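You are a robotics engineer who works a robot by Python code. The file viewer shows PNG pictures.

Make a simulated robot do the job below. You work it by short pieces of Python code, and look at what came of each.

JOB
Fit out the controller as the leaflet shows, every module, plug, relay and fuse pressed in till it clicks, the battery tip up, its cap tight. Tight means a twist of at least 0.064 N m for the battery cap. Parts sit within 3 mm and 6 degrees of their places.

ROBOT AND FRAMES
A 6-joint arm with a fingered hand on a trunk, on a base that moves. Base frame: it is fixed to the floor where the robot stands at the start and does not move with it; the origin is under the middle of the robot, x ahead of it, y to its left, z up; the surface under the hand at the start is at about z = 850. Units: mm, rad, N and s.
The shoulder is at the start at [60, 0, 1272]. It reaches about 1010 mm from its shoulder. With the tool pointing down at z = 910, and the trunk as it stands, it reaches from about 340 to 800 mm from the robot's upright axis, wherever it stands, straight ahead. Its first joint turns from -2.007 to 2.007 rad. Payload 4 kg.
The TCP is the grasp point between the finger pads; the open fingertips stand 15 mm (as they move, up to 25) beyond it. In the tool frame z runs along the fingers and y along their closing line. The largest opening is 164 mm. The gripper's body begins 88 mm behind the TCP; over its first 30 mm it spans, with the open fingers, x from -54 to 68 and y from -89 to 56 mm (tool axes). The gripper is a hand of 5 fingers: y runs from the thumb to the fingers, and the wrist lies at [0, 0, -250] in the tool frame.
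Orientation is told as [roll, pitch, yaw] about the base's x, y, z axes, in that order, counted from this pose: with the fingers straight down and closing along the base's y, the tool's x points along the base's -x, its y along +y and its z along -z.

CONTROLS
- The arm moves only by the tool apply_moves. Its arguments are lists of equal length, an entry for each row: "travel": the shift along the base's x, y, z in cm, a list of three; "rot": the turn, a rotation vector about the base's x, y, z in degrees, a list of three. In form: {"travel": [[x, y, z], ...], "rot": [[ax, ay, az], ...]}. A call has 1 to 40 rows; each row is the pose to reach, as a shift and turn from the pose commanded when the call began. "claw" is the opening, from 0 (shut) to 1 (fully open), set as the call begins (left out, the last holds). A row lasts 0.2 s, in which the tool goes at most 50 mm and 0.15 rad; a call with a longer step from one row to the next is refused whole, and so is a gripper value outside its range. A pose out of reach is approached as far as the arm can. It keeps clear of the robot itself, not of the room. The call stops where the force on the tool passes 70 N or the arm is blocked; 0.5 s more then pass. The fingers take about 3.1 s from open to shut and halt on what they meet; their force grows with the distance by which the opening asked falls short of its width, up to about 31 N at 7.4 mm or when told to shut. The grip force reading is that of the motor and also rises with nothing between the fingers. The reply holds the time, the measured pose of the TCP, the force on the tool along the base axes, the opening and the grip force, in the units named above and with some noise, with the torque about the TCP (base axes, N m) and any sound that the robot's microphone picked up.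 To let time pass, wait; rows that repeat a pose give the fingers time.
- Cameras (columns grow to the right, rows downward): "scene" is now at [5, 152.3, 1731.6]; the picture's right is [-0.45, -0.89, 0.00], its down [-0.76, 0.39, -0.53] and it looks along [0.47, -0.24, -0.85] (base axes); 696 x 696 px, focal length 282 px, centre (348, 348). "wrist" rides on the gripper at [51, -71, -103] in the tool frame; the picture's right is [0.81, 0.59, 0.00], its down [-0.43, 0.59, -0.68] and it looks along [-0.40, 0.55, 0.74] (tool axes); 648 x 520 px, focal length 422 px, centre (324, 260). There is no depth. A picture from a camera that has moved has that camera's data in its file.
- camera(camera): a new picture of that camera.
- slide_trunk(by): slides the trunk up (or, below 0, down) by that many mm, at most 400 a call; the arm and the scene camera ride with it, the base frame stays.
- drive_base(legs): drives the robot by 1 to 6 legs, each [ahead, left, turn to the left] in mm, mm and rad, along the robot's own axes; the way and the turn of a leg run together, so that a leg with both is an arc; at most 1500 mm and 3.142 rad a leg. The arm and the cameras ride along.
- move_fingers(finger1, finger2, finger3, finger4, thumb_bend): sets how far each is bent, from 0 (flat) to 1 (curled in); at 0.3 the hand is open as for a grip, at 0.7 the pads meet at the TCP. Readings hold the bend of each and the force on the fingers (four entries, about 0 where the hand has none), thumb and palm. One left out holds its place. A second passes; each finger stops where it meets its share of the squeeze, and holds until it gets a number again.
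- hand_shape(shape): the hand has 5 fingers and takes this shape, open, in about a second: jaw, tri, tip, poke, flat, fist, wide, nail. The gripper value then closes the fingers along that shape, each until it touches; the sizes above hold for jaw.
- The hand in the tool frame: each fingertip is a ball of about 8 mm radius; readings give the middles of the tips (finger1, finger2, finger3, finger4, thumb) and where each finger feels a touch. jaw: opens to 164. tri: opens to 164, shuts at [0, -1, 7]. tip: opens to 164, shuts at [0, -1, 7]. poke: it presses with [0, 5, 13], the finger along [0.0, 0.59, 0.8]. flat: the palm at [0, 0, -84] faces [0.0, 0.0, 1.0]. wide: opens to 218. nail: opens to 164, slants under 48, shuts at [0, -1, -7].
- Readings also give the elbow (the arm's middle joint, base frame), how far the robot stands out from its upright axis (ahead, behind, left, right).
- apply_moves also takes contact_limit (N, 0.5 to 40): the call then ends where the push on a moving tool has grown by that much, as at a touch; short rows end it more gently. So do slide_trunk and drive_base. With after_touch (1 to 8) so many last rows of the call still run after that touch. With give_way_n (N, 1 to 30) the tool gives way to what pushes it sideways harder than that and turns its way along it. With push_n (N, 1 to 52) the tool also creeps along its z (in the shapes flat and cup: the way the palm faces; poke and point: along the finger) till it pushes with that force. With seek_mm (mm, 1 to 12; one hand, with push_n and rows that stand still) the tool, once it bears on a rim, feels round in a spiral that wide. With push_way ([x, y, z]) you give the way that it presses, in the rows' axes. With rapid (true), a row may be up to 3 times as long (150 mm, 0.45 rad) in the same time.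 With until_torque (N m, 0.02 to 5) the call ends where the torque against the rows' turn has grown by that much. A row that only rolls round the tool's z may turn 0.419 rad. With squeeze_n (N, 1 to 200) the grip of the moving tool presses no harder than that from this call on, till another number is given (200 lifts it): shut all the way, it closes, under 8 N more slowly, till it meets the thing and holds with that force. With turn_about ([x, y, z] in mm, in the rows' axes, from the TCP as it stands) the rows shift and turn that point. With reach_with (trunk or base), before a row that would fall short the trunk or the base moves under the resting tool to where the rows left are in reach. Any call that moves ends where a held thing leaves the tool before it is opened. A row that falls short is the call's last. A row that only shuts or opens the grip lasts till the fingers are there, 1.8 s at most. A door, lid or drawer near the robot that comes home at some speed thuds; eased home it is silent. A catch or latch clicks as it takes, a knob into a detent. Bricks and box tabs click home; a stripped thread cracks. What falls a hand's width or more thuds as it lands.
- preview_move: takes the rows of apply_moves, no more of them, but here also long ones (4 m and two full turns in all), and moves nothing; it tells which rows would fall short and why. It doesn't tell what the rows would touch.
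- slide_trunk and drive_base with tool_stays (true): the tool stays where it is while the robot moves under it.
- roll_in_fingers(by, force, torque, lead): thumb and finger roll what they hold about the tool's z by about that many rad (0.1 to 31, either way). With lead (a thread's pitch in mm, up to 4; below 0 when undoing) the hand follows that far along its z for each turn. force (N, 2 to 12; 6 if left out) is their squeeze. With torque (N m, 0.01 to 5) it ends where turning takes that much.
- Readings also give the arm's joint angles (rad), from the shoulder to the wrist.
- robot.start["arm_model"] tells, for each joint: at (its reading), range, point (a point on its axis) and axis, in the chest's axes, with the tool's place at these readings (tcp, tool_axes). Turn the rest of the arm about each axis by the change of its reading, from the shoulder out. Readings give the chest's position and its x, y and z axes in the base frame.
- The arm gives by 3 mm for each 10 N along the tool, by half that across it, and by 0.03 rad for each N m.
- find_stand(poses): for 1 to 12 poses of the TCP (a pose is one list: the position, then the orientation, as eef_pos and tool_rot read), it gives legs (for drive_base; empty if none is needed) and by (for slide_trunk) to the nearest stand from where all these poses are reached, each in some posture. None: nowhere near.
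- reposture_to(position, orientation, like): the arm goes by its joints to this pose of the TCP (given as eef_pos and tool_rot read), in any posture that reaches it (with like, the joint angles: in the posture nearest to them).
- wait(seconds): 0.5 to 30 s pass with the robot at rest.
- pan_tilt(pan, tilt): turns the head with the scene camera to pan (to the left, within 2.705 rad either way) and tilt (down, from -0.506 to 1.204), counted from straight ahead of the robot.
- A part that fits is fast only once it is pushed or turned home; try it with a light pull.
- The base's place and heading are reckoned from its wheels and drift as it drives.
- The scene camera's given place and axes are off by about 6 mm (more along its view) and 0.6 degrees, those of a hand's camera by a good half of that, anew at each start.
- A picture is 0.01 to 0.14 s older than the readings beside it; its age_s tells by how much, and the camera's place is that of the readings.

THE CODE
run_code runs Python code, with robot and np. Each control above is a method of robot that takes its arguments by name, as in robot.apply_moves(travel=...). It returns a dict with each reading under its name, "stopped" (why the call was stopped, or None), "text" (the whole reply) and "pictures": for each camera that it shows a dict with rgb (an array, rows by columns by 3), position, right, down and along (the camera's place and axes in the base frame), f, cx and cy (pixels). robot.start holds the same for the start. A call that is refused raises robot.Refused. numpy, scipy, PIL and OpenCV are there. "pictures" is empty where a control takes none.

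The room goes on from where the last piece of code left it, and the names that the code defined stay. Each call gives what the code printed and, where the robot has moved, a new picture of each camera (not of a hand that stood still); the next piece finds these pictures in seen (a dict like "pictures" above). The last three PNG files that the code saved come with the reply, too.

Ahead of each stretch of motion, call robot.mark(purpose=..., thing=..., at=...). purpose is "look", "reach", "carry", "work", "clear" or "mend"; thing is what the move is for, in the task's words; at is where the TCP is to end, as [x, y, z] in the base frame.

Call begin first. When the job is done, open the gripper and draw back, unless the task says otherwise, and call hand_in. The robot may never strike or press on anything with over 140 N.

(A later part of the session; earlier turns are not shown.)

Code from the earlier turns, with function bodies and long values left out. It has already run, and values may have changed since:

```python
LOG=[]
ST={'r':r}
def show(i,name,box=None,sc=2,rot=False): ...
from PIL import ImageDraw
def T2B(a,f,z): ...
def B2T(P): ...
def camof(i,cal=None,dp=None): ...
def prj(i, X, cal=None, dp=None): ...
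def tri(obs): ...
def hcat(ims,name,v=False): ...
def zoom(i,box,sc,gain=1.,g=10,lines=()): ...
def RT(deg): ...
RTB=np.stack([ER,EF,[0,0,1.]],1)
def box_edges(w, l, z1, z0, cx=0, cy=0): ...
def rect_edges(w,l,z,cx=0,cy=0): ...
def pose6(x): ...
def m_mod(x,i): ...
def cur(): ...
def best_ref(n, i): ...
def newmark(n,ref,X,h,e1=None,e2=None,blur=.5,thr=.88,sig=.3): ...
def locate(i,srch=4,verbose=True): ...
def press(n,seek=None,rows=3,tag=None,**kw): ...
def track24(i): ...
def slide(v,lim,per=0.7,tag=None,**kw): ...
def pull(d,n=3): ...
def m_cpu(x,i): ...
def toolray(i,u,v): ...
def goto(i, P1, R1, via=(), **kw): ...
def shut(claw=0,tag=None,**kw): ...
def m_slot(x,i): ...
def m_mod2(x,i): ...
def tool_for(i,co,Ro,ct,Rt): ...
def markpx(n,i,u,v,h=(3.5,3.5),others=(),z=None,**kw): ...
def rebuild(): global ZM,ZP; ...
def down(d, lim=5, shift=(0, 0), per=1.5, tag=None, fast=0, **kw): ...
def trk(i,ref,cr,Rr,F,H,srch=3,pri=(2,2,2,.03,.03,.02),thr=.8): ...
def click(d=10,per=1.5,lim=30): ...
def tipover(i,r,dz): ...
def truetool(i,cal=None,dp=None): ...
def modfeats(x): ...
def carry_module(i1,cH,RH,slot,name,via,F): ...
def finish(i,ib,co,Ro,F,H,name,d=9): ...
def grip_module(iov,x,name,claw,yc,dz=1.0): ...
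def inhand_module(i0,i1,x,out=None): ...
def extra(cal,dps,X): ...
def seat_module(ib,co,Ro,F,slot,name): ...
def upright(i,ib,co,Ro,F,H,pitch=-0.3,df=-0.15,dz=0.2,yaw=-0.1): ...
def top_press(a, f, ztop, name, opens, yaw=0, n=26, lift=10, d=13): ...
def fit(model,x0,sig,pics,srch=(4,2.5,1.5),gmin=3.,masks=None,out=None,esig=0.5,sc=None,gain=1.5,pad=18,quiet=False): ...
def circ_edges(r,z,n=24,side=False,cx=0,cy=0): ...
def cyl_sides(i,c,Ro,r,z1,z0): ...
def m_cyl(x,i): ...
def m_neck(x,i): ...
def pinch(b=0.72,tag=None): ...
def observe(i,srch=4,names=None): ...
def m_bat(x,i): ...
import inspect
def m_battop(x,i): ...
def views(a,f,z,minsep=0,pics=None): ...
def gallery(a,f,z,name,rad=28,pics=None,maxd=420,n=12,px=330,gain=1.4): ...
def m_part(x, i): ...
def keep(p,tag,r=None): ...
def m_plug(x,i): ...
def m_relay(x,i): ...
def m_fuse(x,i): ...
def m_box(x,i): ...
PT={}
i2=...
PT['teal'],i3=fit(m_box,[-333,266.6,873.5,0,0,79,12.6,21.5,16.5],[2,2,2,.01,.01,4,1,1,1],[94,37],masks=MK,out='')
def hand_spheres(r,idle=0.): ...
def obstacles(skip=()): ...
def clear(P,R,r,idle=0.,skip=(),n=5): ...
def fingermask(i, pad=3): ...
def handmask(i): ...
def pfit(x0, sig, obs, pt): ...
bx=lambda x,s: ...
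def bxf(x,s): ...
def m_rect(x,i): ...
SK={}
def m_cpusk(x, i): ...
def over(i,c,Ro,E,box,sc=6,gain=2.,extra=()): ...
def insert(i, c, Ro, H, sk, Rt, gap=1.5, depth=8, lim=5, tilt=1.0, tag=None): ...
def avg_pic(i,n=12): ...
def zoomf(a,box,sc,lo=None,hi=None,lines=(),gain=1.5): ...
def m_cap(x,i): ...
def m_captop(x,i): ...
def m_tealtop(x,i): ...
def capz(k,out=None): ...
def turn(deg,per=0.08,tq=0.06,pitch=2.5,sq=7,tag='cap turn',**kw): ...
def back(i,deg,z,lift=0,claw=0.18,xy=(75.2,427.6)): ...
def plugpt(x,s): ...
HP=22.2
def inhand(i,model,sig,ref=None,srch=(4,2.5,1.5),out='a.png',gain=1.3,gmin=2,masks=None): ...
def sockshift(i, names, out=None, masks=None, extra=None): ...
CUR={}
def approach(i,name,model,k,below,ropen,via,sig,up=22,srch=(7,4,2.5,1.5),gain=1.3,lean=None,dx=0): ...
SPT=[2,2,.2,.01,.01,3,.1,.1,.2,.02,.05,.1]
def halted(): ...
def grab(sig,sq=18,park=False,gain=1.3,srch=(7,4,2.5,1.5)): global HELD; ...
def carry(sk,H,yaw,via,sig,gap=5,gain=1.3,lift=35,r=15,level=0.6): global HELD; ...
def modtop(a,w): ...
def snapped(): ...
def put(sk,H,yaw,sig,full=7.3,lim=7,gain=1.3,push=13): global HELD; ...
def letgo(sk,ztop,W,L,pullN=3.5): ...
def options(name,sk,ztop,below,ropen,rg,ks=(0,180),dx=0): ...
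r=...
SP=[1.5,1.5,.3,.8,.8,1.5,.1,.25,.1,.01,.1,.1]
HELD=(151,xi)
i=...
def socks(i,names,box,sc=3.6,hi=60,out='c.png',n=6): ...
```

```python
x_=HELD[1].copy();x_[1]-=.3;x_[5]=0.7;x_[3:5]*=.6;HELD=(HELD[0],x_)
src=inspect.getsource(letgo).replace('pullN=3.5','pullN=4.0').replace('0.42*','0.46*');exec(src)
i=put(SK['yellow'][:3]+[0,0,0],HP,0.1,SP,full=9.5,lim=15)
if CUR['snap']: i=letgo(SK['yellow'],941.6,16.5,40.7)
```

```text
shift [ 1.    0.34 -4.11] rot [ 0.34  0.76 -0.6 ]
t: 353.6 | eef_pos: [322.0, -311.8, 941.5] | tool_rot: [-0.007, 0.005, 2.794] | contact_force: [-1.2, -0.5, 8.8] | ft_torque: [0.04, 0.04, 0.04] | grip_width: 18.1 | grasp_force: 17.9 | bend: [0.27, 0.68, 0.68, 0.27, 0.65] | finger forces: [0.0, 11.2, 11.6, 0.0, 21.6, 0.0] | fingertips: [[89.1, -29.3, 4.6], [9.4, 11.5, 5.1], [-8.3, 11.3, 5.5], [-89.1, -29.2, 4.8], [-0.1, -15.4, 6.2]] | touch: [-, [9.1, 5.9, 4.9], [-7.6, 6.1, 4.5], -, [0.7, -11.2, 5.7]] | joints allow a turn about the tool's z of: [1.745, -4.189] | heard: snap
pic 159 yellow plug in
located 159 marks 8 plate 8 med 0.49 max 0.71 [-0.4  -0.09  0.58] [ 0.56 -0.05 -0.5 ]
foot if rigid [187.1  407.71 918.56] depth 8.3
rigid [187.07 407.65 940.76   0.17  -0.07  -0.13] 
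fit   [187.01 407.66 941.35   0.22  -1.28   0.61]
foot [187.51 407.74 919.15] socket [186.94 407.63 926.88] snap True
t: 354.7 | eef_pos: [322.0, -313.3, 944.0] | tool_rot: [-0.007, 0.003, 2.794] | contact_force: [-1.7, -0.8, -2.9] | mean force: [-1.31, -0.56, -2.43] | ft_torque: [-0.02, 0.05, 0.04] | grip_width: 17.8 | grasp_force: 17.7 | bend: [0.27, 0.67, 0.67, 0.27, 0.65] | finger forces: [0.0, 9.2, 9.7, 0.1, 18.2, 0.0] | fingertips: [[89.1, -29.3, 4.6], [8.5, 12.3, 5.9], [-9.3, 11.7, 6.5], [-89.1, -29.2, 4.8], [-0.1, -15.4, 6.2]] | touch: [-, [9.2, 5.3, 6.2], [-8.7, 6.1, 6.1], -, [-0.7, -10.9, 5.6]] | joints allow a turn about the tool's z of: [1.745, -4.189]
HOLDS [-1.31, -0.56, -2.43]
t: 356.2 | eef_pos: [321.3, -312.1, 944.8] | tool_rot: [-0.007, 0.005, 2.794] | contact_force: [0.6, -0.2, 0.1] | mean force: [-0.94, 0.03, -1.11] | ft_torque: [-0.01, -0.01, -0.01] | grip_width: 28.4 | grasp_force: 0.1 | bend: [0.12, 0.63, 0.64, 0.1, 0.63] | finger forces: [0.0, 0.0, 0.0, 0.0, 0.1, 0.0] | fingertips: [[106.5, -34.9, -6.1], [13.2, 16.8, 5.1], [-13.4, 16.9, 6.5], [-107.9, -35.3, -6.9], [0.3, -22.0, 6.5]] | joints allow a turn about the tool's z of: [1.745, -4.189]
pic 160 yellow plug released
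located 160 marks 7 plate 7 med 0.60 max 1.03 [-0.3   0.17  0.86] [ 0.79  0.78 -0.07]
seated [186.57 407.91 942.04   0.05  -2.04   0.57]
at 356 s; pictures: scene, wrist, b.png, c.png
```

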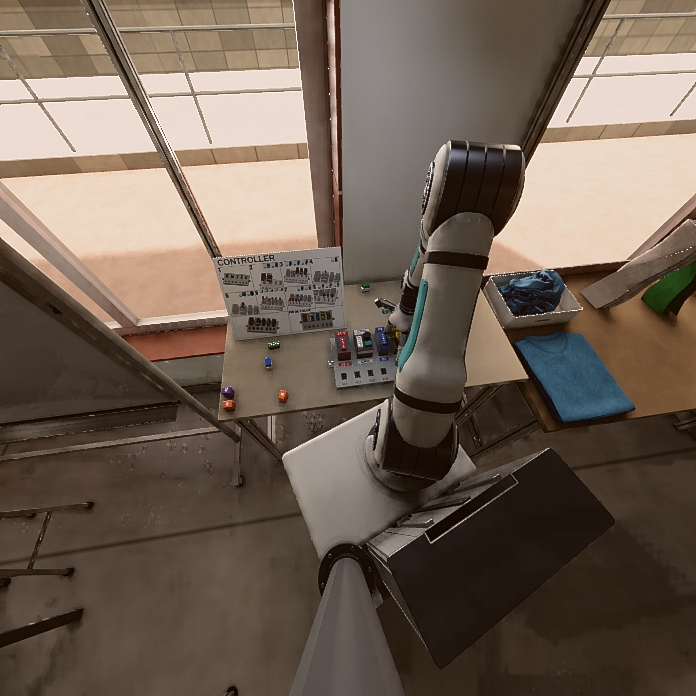

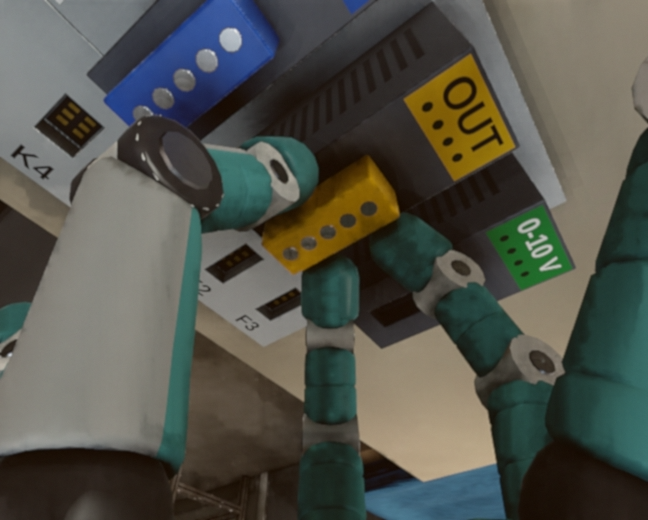

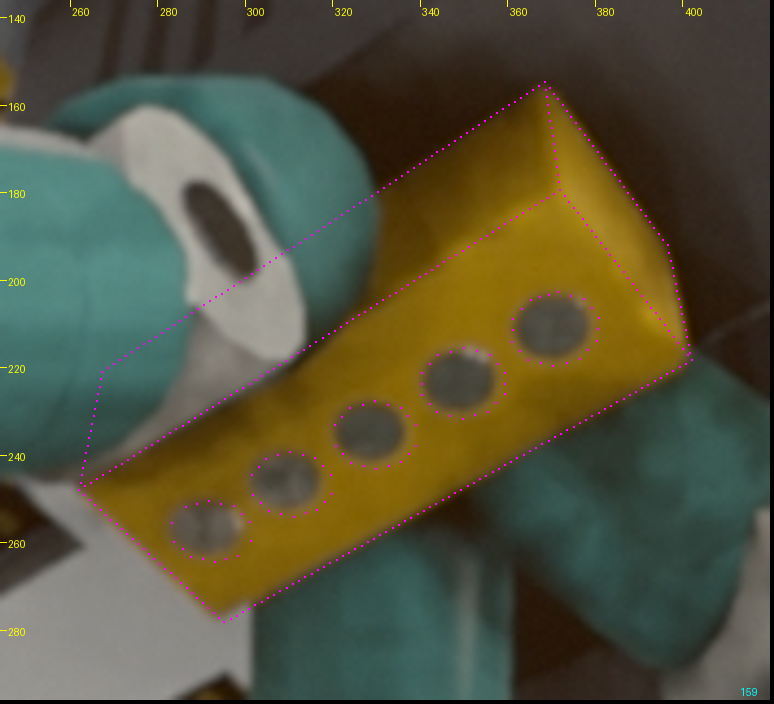

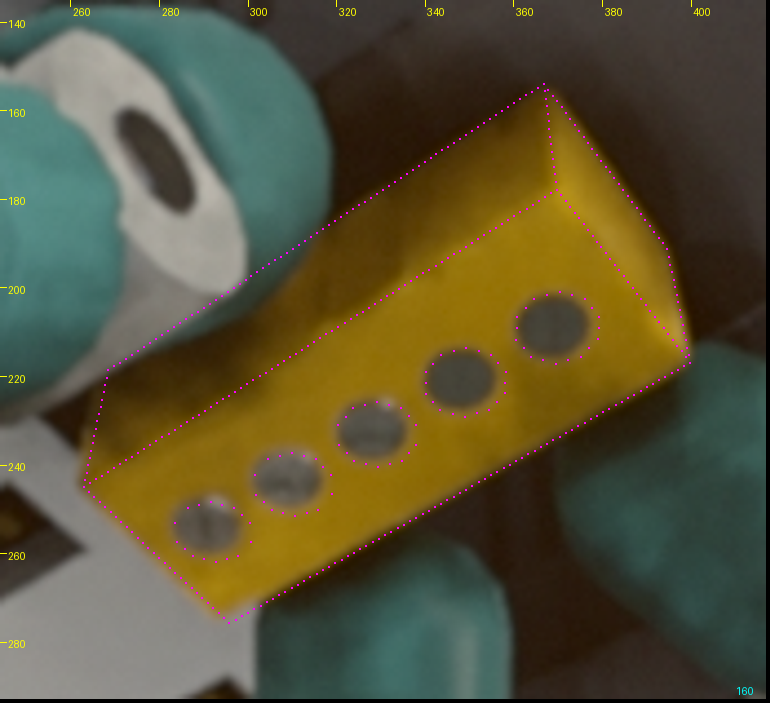

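```python
P,R=truetool(i)
i=approach(i,'green plug',m_plug,180,4.2,21.8,[(P+[0,0,25],R),(T2B(150,410,985),RT(-172)),(T2B(-60,440,985),RT(-120)),(T2B(-235,474,965),RT(-88))],SPT,srch=(7,4,3,2,1.5))
```

```text
clear [(1.9, 'green plug', 54), (9.1, 'table', 54), (11.8, 'blue fuse', -90), (85.1, 'plate', -10), (101.7, '24V', -10)]
t: 360.9 | eef_pos: [540.0, 82.0, 896.0] | tool_rot: [-0.005, -0.001, -1.815] | contact_force: [-0.6, 0.1, -0.5] | ft_torque: [-0.03, 0.01, -0.01] | grip_width: 28.3 | grasp_force: 0.0 | bend: [0.0, 0.63, 0.64, 0.0, 0.63] | finger forces: [0.0, 0.0, 0.1, 0.0, 0.1, 0.1] | fingertips: [[111.9, -35.8, -10.9], [13.2, 16.8, 5.1], [-13.4, 16.9, 6.5], [-111.6, -37.1, -11.0], [0.3, -22.0, 6.5]] | joints allow a turn about the tool's z of: [2.443, -3.491]
pic 161 over green plug
located 161 marks 5 plate 0 med 0.21 max 1.41 [ 0.21 -0.56 -0.58] [-0.37 -0.76  0.23]
[-256.37  483.46  872.4     0.      0.     95.27] 
 [-255.34  482.43  872.51    0.      0.     93.92] [16.46 40.82 14.7   7.47  2.86  1.03]
at 361 s; pictures: scene, wrist, a.png
```

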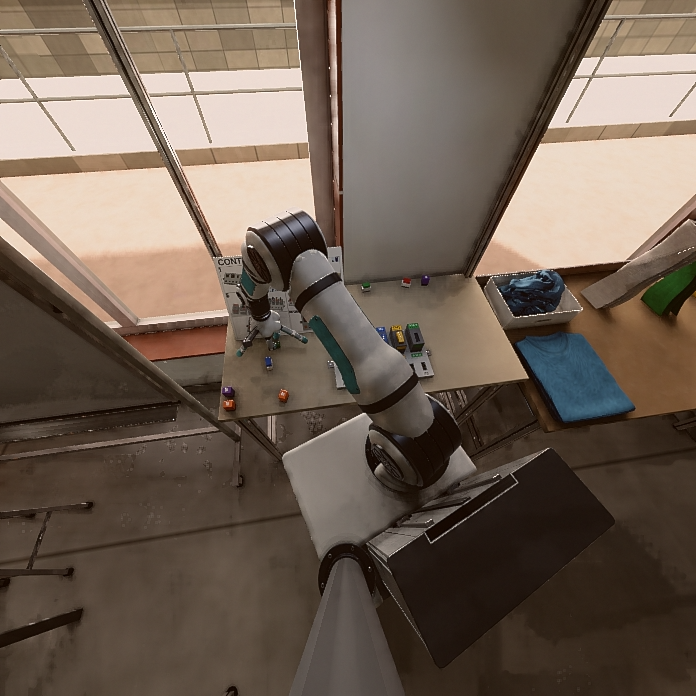

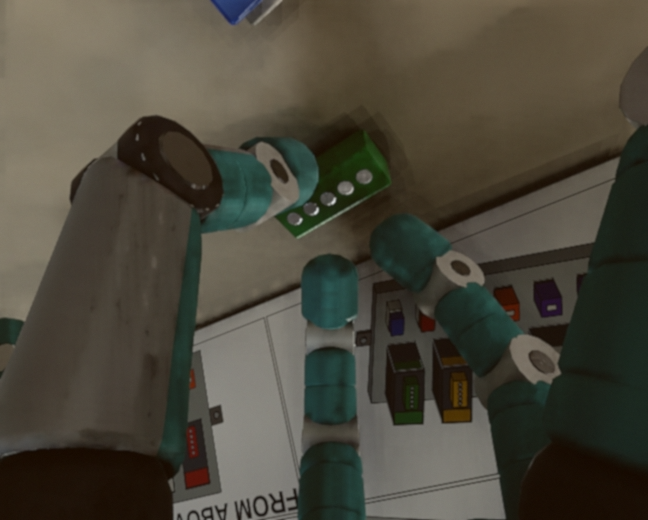

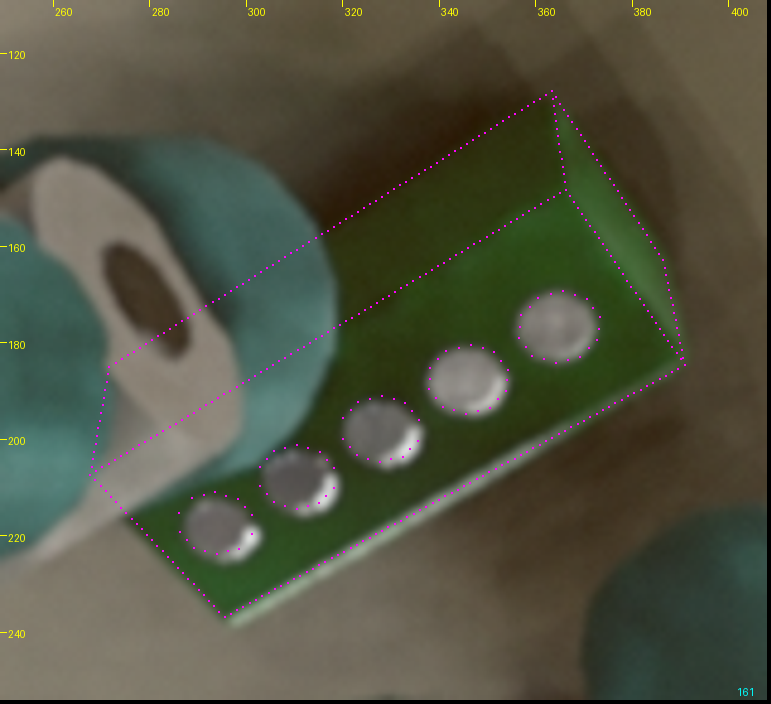

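```python
CUR['x'][5]=94.6;CUR['x'][1]+=.3
i=grab(SP,srch=(7,4,3,2,1.5,1.5))
if i: i=carry(SK['green'],HP,-0.2,[(T2B(-230,468,960),RT(-90)),(T2B(-60,425,988),RT(-118)),(T2B(215,409,988),RT(-176))],SP,level=0)
socks(i,('green',),(300,120,470,330))
```

```text
pic 162 green plug down
t: 363.6 | eef_pos: [540.0, 80.9, 874.1] | tool_rot: [0.005, 0.002, -1.824] | contact_force: [-0.5, -0.3, -0.3] | mean force: [-0.15, -0.08, 0.54] | ft_torque: [-0.01, 0.01, -0.02] | grip_width: 17.2 | grasp_force: 17.7 | bend: [0.1, 0.67, 0.67, 0.09, 0.66] | finger forces: [0.1, 6.7, 6.6, 0.0, 13.1, 0.1] | fingertips: [[108.1, -35.5, -7.8], [8.4, 11.5, 5.8], [-9.0, 11.8, 5.1], [-108.7, -36.3, -7.9], [0.8, -15.0, 6.0]] | touch: [-, [8.4, 6.6, 6.4], [-8.4, 6.9, 5.1], -, [0.5, -9.9, 5.9]] | joints allow a turn about the tool's z of: [2.443, -3.491]
pic 163 green plug held
stood [-255.01  482.72  872.55   -0.      0.     95.48] 
held  [-254.33  482.12  873.1    -0.51   -1.9    94.53] in tool [-0.11 -1.6   1.29]
clear seated [(0.0, '010', 54), (15.7, 'yellow plug seated', -90), (18.1, 'OUT', -90), (55.3, 'plate', 54)]
t: 368.3 | eef_pos: [303.6, -371.4, 954.2] | tool_rot: [0.0, 0.003, 2.802] | contact_force: [-0.2, -0.4, 0.9] | ft_torque: [0.02, 0.01, 0.02] | grip_width: 17.2 | grasp_force: 18.5 | bend: [0.27, 0.68, 0.68, 0.27, 0.65] | finger forces: [0.0, 9.6, 9.4, 0.0, 19.1, 0.0] | fingertips: [[88.6, -28.9, 5.4], [7.6, 10.5, 5.5], [-7.7, 10.7, 4.9], [-88.7, -28.7, 5.2], [0.3, -15.8, 5.5]] | touch: [-, [8.2, 5.7, 5.7], [-8.0, 5.9, 6.0], -, [-0.3, -11.4, 6.2]] | joints allow a turn about the tool's z of: [1.745, -4.014]
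pic 164 green plug over
located 164 marks 2 plate 2 med 0.52 max 0.60 [ 0.26 -0.13 -0.6 ] [-0.37 -0.28  0.66]
rigid [248.04 409.43 953.52  -0.29  -1.55  -0.47] 
fit   [247.75 409.52 953.43   0.25  -1.05  -0.04]
foot [248.16 409.61 931.23] socket [247.9  407.64 926.59]
at 368 s; pictures: scene, wrist, a.png, b.png, c.png
```

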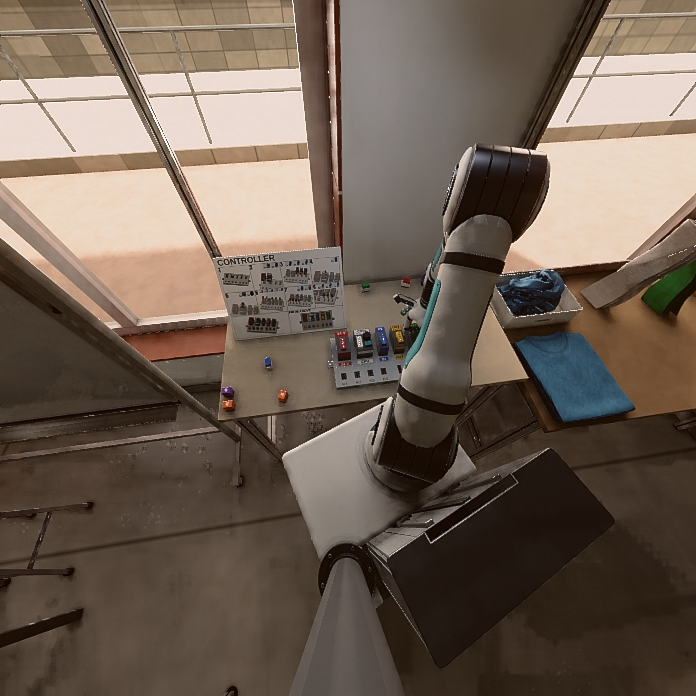

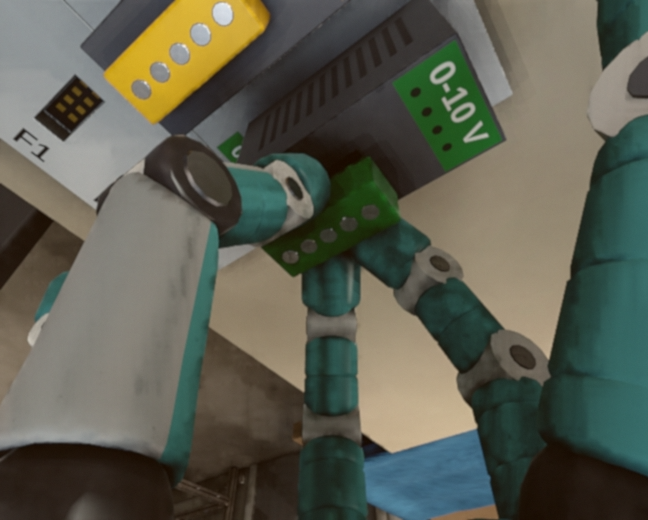

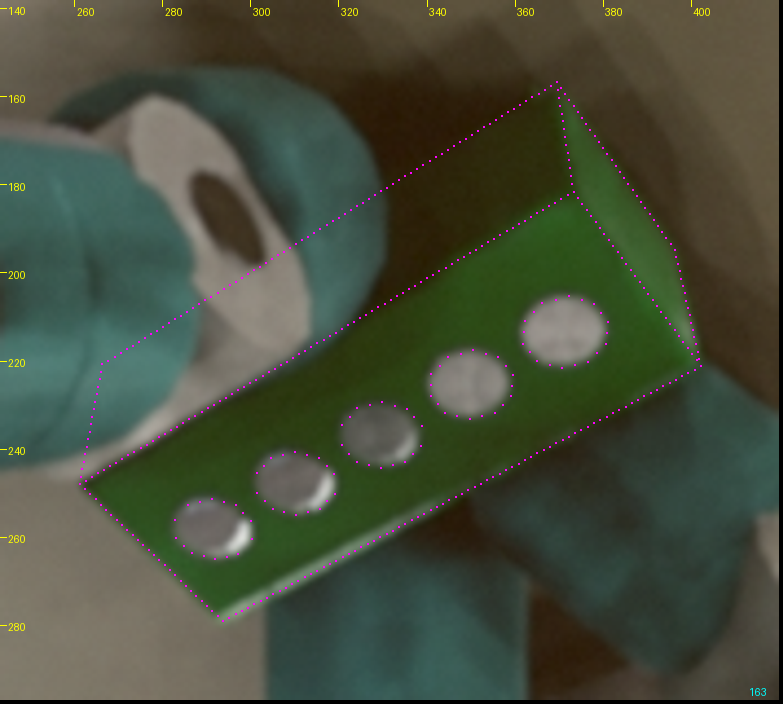

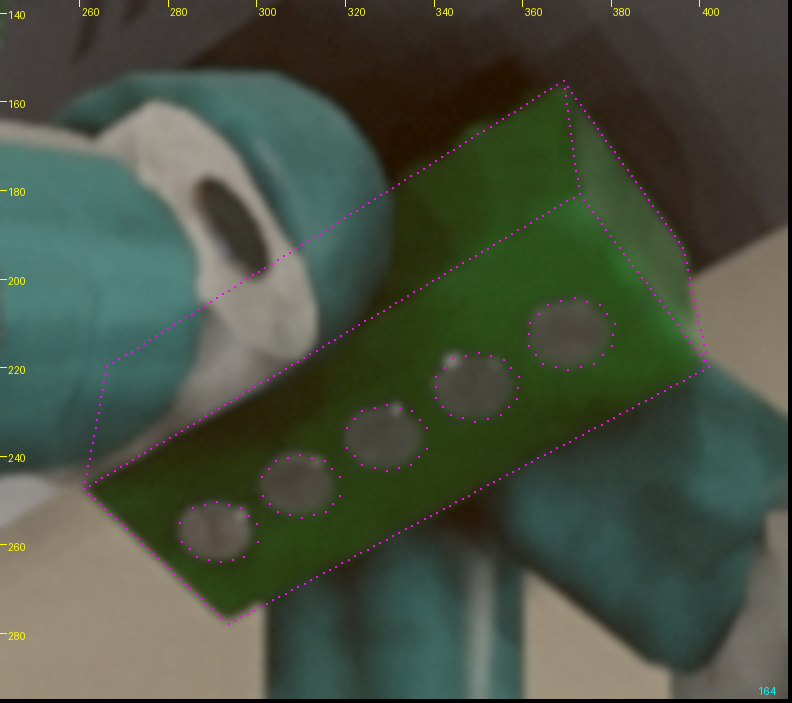

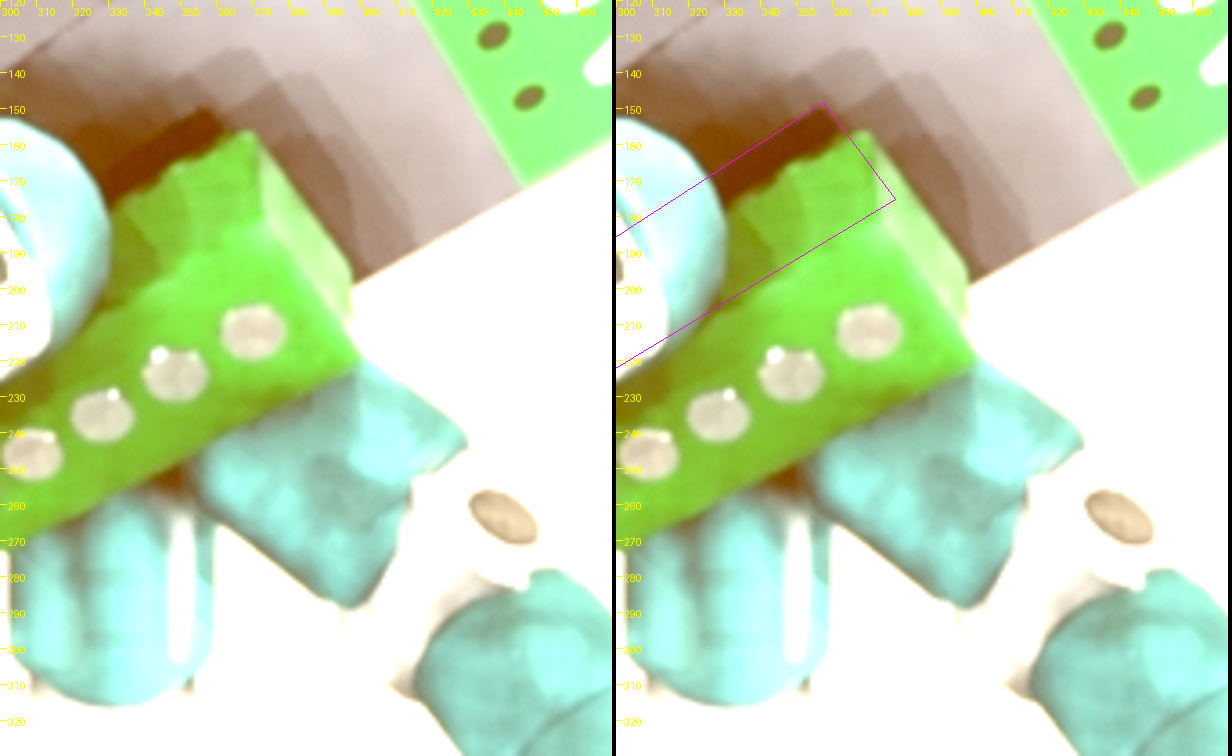

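```python
x_=HELD[1].copy();x_[3:5]*=.6;HELD=(HELD[0],x_)
i=put(SK['green'][:3]+[0.1,-0.1,0.2],HP,-0.2,SP,full=9.5,lim=15)
if CUR['snap']: i=letgo(SK['green'],941.6,16.5,40.7)
```

```text
shift [ 0.26 -1.97 -2.95] rot [-0.15  0.63 -0.16]
t: 371.0 | eef_pos: [301.2, -369.9, 941.2] | tool_rot: [-0.011, -0.003, 2.801] | contact_force: [-0.3, -0.1, 9.7] | ft_torque: [0.05, 0.01, -0.02] | grip_width: 17.7 | grasp_force: 18.2 | bend: [0.27, 0.68, 0.68, 0.27, 0.65] | finger forces: [0.1, 10.9, 10.7, 0.1, 23.7, 0.0] | fingertips: [[88.6, -28.9, 5.4], [7.6, 10.5, 5.5], [-7.7, 10.7, 4.9], [-88.7, -28.7, 5.2], [0.3, -15.8, 5.5]] | touch: [-, [7.7, 6.3, 6.4], [-7.6, 5.7, 6.3], -, [-1.3, -11.1, 7.0]] | joints allow a turn about the tool's z of: [1.92, -4.014] | heard: snap
pic 165 green plug in
located 165 marks 2 plate 2 med 0.40 max 0.45 [-0.08  0.37 -0.18] [ 1.26 -0.28 -0.04]
foot if rigid [248.68 407.49 917.75] depth 9.0
rigid [248.66 407.6  939.95  -0.28  -0.05   0.09] 
fit   [248.67 407.4  940.36   0.06  -1.15   0.18]
foot [249.11 407.43 918.17] socket [248.   407.54 926.79] snap True
t: 372.3 | eef_pos: [301.6, -370.3, 943.4] | tool_rot: [-0.011, -0.008, 2.802] | contact_force: [0.0, 0.7, -4.9] | mean force: [0.41, 0.21, -4.64] | ft_torque: [0.01, -0.02, 0.04] | grip_width: 17.8 | grasp_force: 18.0 | bend: [0.27, 0.67, 0.68, 0.27, 0.65] | finger forces: [0.0, 9.9, 9.2, 0.0, 19.5, 0.0] | fingertips: [[88.6, -28.9, 5.4], [8.6, 11.3, 6.7], [-9.0, 10.5, 4.4], [-88.7, -28.7, 5.2], [0.3, -15.8, 5.5]] | touch: [-, [8.9, 6.1, 6.4], [-9.8, 5.5, 5.0], -, [0.2, -10.7, 6.6]] | joints allow a turn about the tool's z of: [1.92, -4.014]
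HOLDS [0.41, 0.21, -4.64]
t: 374.6 | eef_pos: [301.8, -370.3, 943.4] | tool_rot: [-0.011, -0.006, 2.801] | contact_force: [1.0, 0.0, 1.3] | mean force: [-0.25, 0.12, -0.24] | ft_torque: [-0.01, 0.0, -0.01] | grip_width: 27.5 | grasp_force: 0.1 | bend: [0.13, 0.64, 0.64, 0.13, 0.63] | finger forces: [0.0, 0.4, 0.3, 0.1, 0.0, 0.0] | fingertips: [[105.2, -33.2, -4.3], [12.4, 17.3, 6.2], [-11.4, 16.6, 6.2], [-105.3, -33.5, -4.9], [0.2, -20.8, 5.3]] | touch: [-, [9.6, 16.3, 14.3], [-8.3, 18.7, 14.7], -, -] | joints allow a turn about the tool's z of: [1.92, -4.014]
pic 166 green plug released
located 166 marks 2 plate 2 med 0.62 max 0.90 [ 0.25  0.99 -0.05] [1.39 0.03 0.18]
seated [247.59 408.08 942.33  -0.58  -1.53   0.14]
at 375 s; pictures: scene, wrist, b.png, c.png
```

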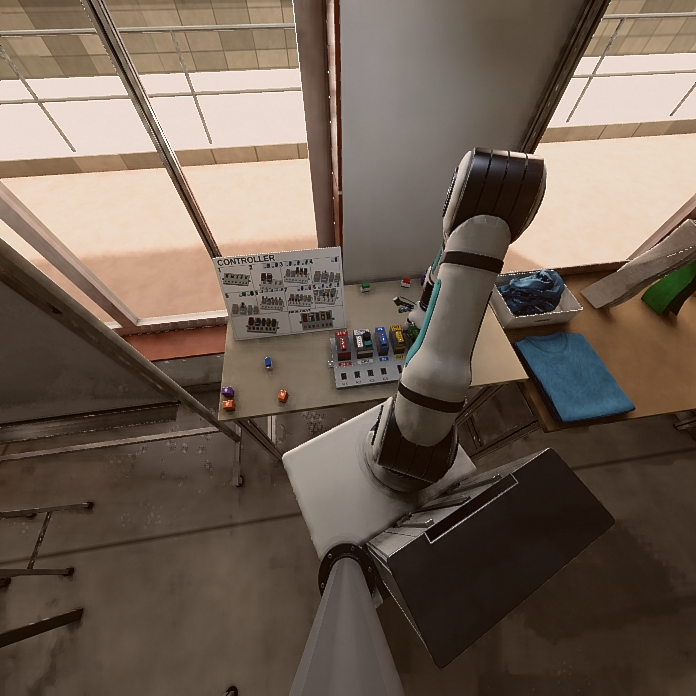

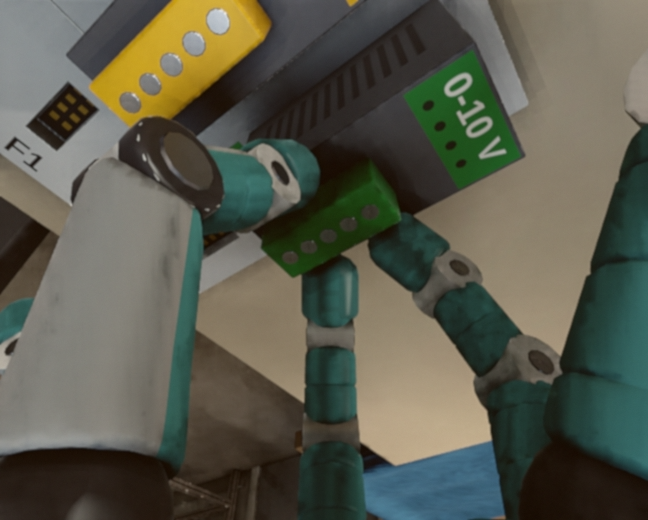

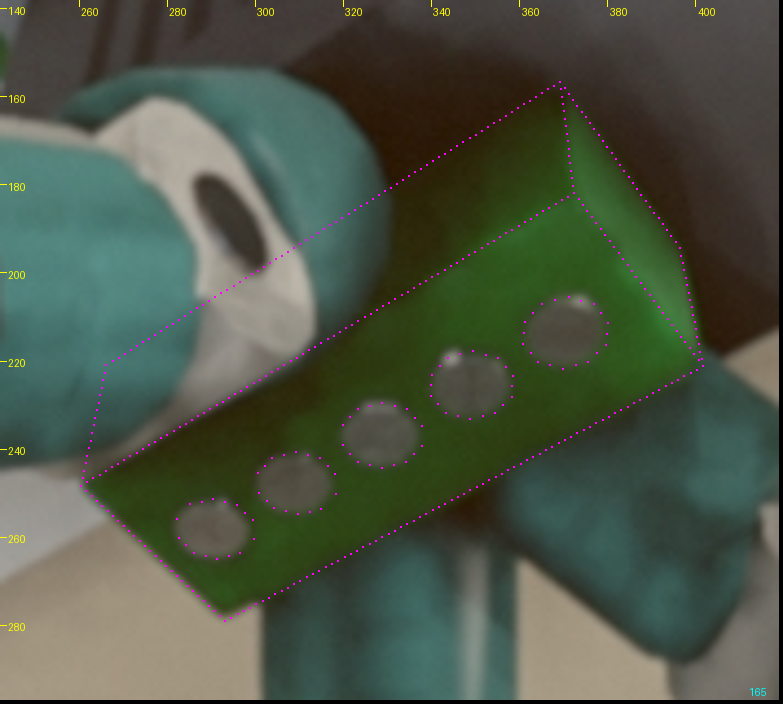

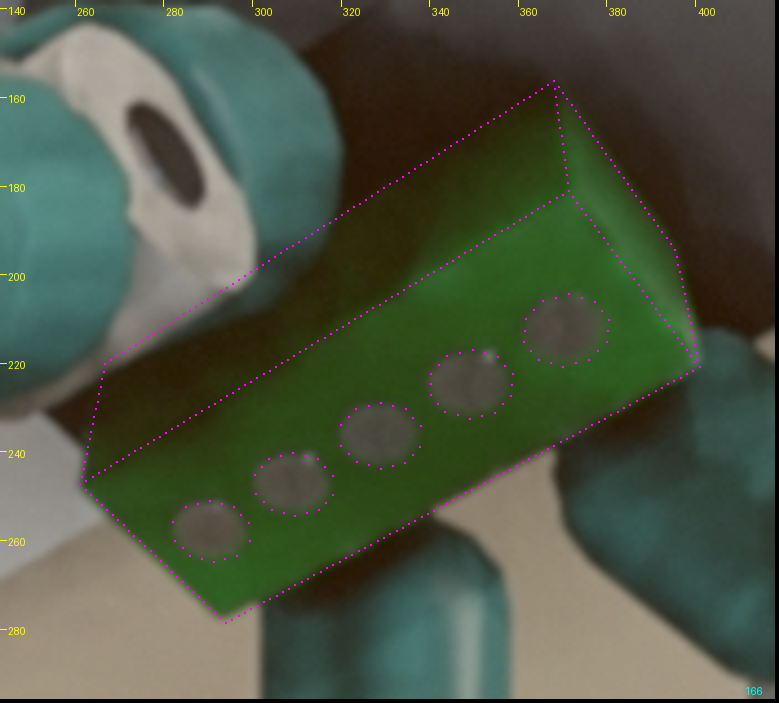

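```python
def visible(k,X):
    u=prj(k,X)
    if not(25<u[0]<620 and 25<u[1]<495): return False
    if u[0]<260 and u[1]>110+max(0,(130-u[0])*1.6): return False   # thumb
    if handmask(k)[int(u[1]),int(u[0])]: return False
    o=B2T(camof(k)[0]);p=B2T(X)
    t=(945-p[2])/(o[2]-p[2]);q=p+(o-p)*t
    return q[1]<378 or p[1]>470
ims=[]
for n,a,W,L in (('K1',-18.7,18.3,23.5),('K2',27.2,18.3,23.5),('K3',73.6,18.3,23.5),('K4',119.7,18.3,23.5),('F1',178,14,32),('F2',221,14,32),('F3',264,14,32)):
    X=T2B(a,320,871.9);V=sorted(views(a,320,871.9),key=lambda v:v[2]);pics=[v[0] for v in V if 'dp' in LOG[v[0]] and visible(v[0],X)]
    sel=[]
    for k in pics:
        if all(np.linalg.norm(camof(k)[0]-camof(j)[0])>25 for j in sel): sel.append(k)
    sel=sel[:6]
    SK[n],im=fit(m_rect,[a,320,871.85,0,0,0,W,L],[2,2,.15,.01,.01,.5,1,1],sel,srch=(5,3,1.5),gmin=6,gain=1.5,out='',sc=2,quiet=True,pad=8);print(n,sel,SK[n]);ims.append(im)
hcat([hcat(ims[:4],None),hcat(ims[4:],None)],'a.png',v=True)
```

```text
K1 [146, 32, 87, 113, 31, 40] [-19.31 320.01 871.69   0.    -0.     0.1   17.55  23.81]
K2 [35, 126, 109, 128, 40, 59] [ 26.71 319.94 871.74   0.    -0.    -0.19  17.99  23.86]
K3 [46, 125, 113, 152, 126, 40] [ 72.67 319.73 871.7    0.    -0.    -0.18  17.96  23.99]
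K4 [100, 159, 60, 125, 146, 59] [118.54 319.57 871.59   0.    -0.    -0.09  17.83  24.01]
F1 [166, 100, 77, 76, 87, 145] [176.59 319.49 871.58   0.    -0.    -0.03  13.69  31.8 ]
F2 [79, 103, 152, 146, 3, 141] [218.63 319.33 871.5    0.     0.    -0.16  13.78  32.  ]
F3 [159, 3, 146, 141] [260.65 319.24 871.71   0.     0.    -0.13  13.34  31.38]
at 375 s; pictures: none, as the robot has not moved
```

```python
hcat([hcat(ims[:4],None),hcat(ims[4:],None)],'a.png',v=True)
gallery(365,700,875,'b.png',rad=45,maxd=520,n=12)
def gal2(L,name,rad=40,px=330,gain=1.3):
    ims=[]
    for k,a,f in L:
        X=T2B(a,f,875);u=prj(k,X);d=np.linalg.norm(X-camof(k)[0]);h=int(rad*422/d)+1;box=(int(u[0])-h,int(u[1])-h,int(u[0])+h,int(u[1])+h)
        im=zoom(k,box,px/(2*h),gain=gain,g=10);ImageDraw.Draw(im).text((px-70,px-14),'%d d%d'%(k,d),fill=(0,255,255));ims.append(im)
    hcat([hcat(ims[k:k+4],None) for k in range(0,len(ims),4)],name,v=True)
gal2([(k,280,700) for k in (155,156,132,103)]+[(k,112,700) for k in (111,103,4,56)],'c.png')
```

```text
[74, 75, 157, 156, 155, 73, 72, 58, 57, 56, 4, 121]
at 375 s; pictures: b.png, c.png
```

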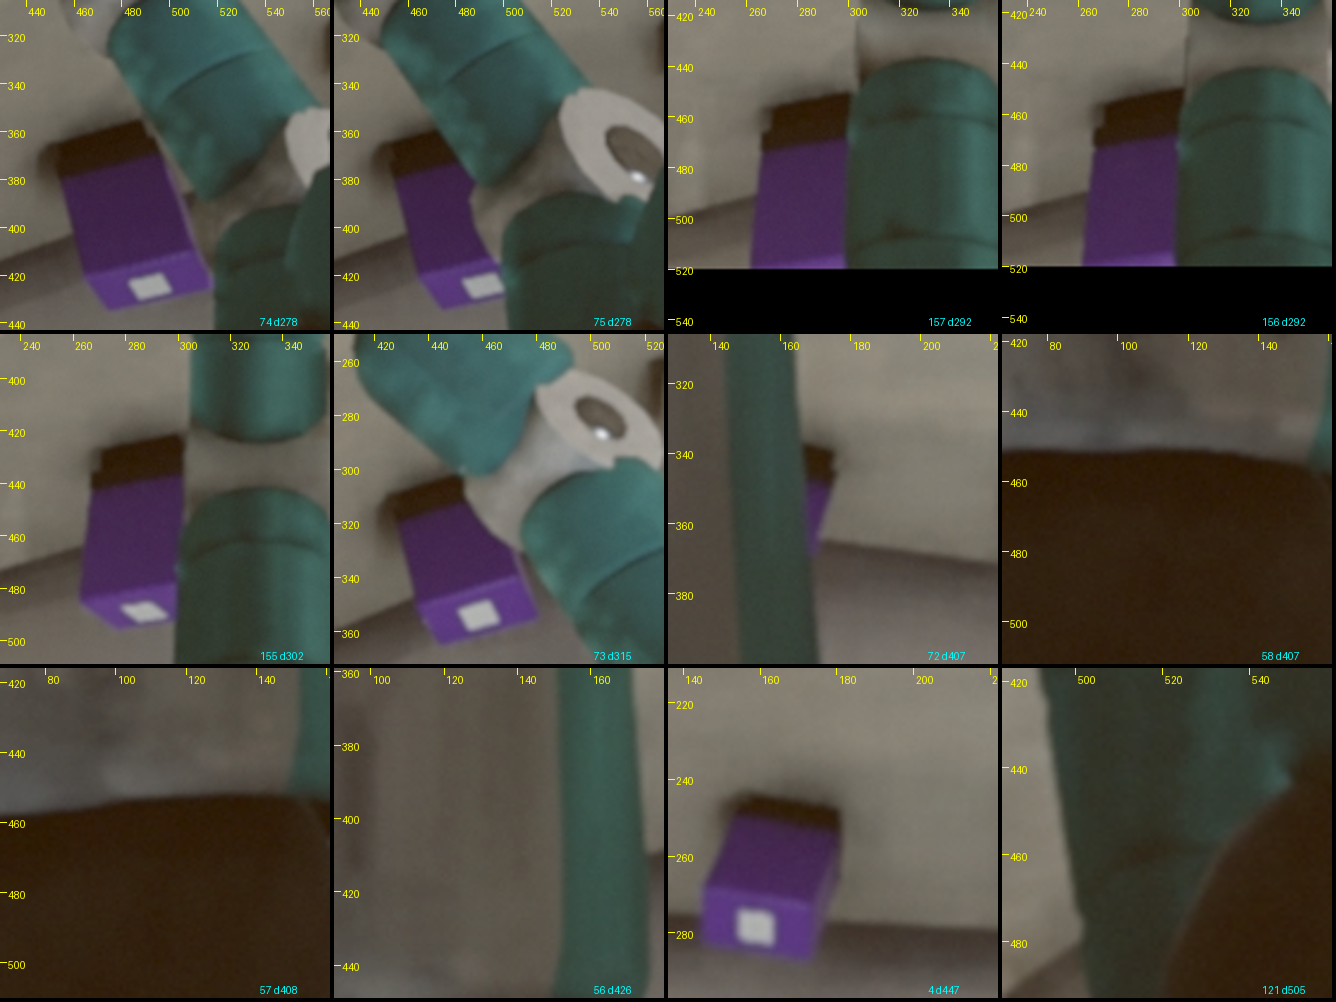

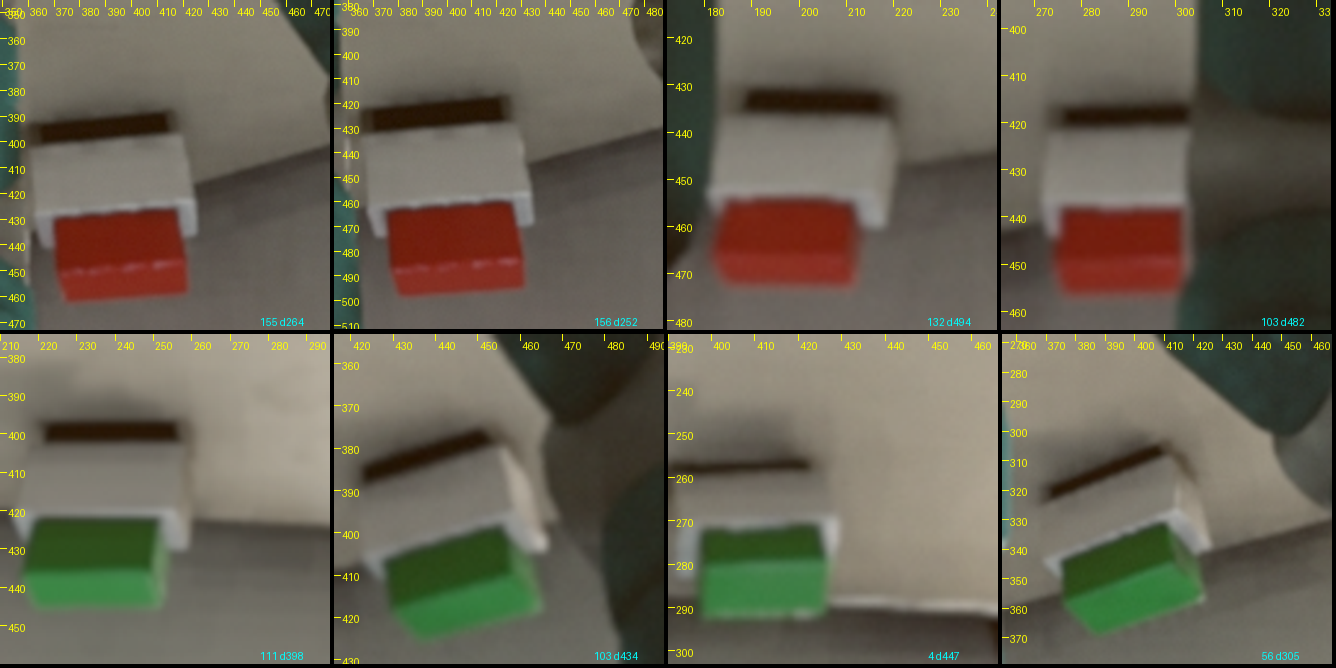

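```python
Xp,e=tri([(74,492,424.5),(155,286.5,488),(73,458.5,353.5),(4,158.7,278.7)]);print(B2T(Xp),e)
Xr,e=tri([(155,395,455.5),(132,197,469),(103,288,453),(156,405,490.5)]);print(B2T(Xr),e)
Xg,e=tri([(111,233.5,440.5),(103,446.5,416.5),(4,410,285.5),(56,399.5,355.5)]);print(B2T(Xg),e)
RD=[21.2,26.8,30,9.4,9.4];FD=[16.6,28.4,12.7,17.3,36.4,31.6]
p=B2T(Xp);PT['purple2'],i1=fit(m_relay,[p[0],p[1],891.4,0,0,85,*RD],[2,2,.5,.01,.01,8,.3,.3,1,.3,.3],[74,155,73,4],srch=(5,3,2,1.5),out='',sc=4);print(PT['purple2'])
p=B2T(Xr);PT['red fuse'],i2=fit(m_fuse,[p[0],p[1],889,0,0,75,*FD],[2,2,.5,.01,.01,12,.3,.3,.5,.3,.3,.5],[155,156,132],srch=(6,4,3,2,1.5),out='',sc=4);print(PT['red fuse'])
p=B2T(Xg);PT['green fuse'],i3=fit(m_fuse,[p[0],p[1],889,0,0,88,*FD],[2,2,.5,.01,.01,8,.3,.3,.5,.3,.3,.5],[111,56,4],srch=(5,3,2,1.5),out='',sc=4);print(PT['green fuse'])
hcat([i1,i2,i3],'a.png',v=True);show(4,'b.png',sc=1.7,rot=True)
r=robot.camera(camera='scene');k=keep(r['pictures']['scene'],'scene',ST['r']);zoom(k,(300,150,540,400),4.5,gain=1.1,g=20).save('c.png')
```

```text
[383.89 717.76 892.28] [array([-1.4, -0.8]), array([0.6, 0.9]), array([0.8, 0.5]), array([-0. , -0.5])]
[306.2  726.3  885.02] [array([ 0.9, -1.2]), array([-0.1,  0.4]), array([0.3, 0.1]), array([-1.6,  0.3])]
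[128.45 718.54 886.17] [array([ 0.2, -1.4]), array([-0.5,  0. ]), array([ 0.5, -0. ]), array([0.3, 1.6])]
fit [383.44 717.62 891.48   0.    -0.    77.24  21.25  26.97  28.01   9.35   9.4 ] sd [0.16 0.3  0.18 0.01 0.01 0.53] n 258 in 0.82
[383.44 717.62 891.48   0.    -0.    77.24  21.25  26.97  28.01   9.35   9.4 ]
Traceback (most recent call last):
  File "code165", line 6, in <module>
    p=B2T(Xr);PT['red fuse'],i2=fit(m_fuse,[p[0],p[1],889,0,0,75,*FD],[2,2,.5,.01,.01,12,.3,.3,.5,.3,.3,.5],[155,156,132],srch=(6,4,3,2,1.5),out='',sc=4);print(PT['red fuse'])
                                ~~~^^^^^^^^^^^^^^^^^^^^^^^^^^^^^^^^^^^^^^^^^^^^^^^^^^^^^^^^^^^^^^^^^^^^^^^^^^^^^^^^^^^^^^^^^^^^^^^^^^^^^^^^^^^^^^^^^^^^^^
  File "code71", line 39, in fit
    so=least_squares(fr,(x-x0)/sig);x=x0+so.x*sig
  File "code71", line 38, in fr
    e=f(y)/max(esig,sr/3);return np.concatenate([np.sign(e)*np.sqrt(np.log1p(e*e))*0.6*max(1,sr/2),y])
      ~^^^
  File "code71", line 34, in f
    c,Ro,E=model(xx,i);A=np.array([e[0] for e in E])[d[:,1].astype(int)];B=np.array([e[1] for e in E])[d[:,1].astype(int)]
                         ~~~~~~~~~~~~~~~~~~~~~~~~~~~^^^^^^^^^^^^^^^^^^^^
IndexError: index 21 is out of bounds for axis 0 with size 21
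at 375 s; pictures: none, as the robot has not moved
```

```python
def m_fuse(x,i):
    c,Ro=pose6(x);W,L,Hb,W2,L2,H2=x[6:12]
    E=[e for e in box_edges(W,L,0,-Hb) if not(e[0][2]==e[1][2]==-Hb and abs(e[2][1][0])>0)]
    for A,B,n in box_edges(W2,L2,-Hb,-H2):
        if A[2]==B[2]==-Hb: n=[n[1]]
        E.append((A,B,n))
    return c,Ro,E
p=B2T(Xr);PT['red fuse'],i2=fit(m_fuse,[p[0]-1,p[1]-4,889,0,0,75,*FD],[3,3,.5,.01,.01,12,.3,.3,.5,.3,.3,.5],[155,156,132],srch=(6,4,3,2,1.5),out='',sc=4);print(PT['red fuse'])
p=B2T(Xg);PT['green fuse'],i3=fit(m_fuse,[p[0],p[1]-3,889,0,0,88,*FD],[3,3,.5,.01,.01,8,.3,.3,.5,.3,.3,.5],[111,56,4],srch=(5,3,2,1.5),out='',sc=4);print(PT['green fuse'])
hcat([i1,i2,i3],'a.png',v=True);show(4,'b.png',sc=1.7,rot=True)
r=robot.camera(camera='scene');k=keep(r['pictures']['scene'],'scene',ST['r']);zoom(k,(300,150,540,400),4.5,gain=1.1,g=20).save('c.png')
```

```text
fit [302.09 719.11 888.08   0.    -0.    66.47  17.01  28.76  12.59  17.24  36.88  31.36] sd [0.34 0.68 0.28 0.01 0.01 0.65] n 267 in 0.91
[302.09 719.11 888.08   0.    -0.    66.47  17.01  28.76  12.59  17.24  36.88  31.36]
fit [127.41 715.16 888.52   0.    -0.    97.51  16.71  28.64  12.05  17.23  36.65  31.27] sd [0.11 0.34 0.23 0.01 0.01 0.64] n 238 in 0.92
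[127.41 715.16 888.52   0.    -0.    97.51  16.71  28.64  12.05  17.23  36.65  31.27]
at 375 s; pictures: a.png, b.png, c.png
```

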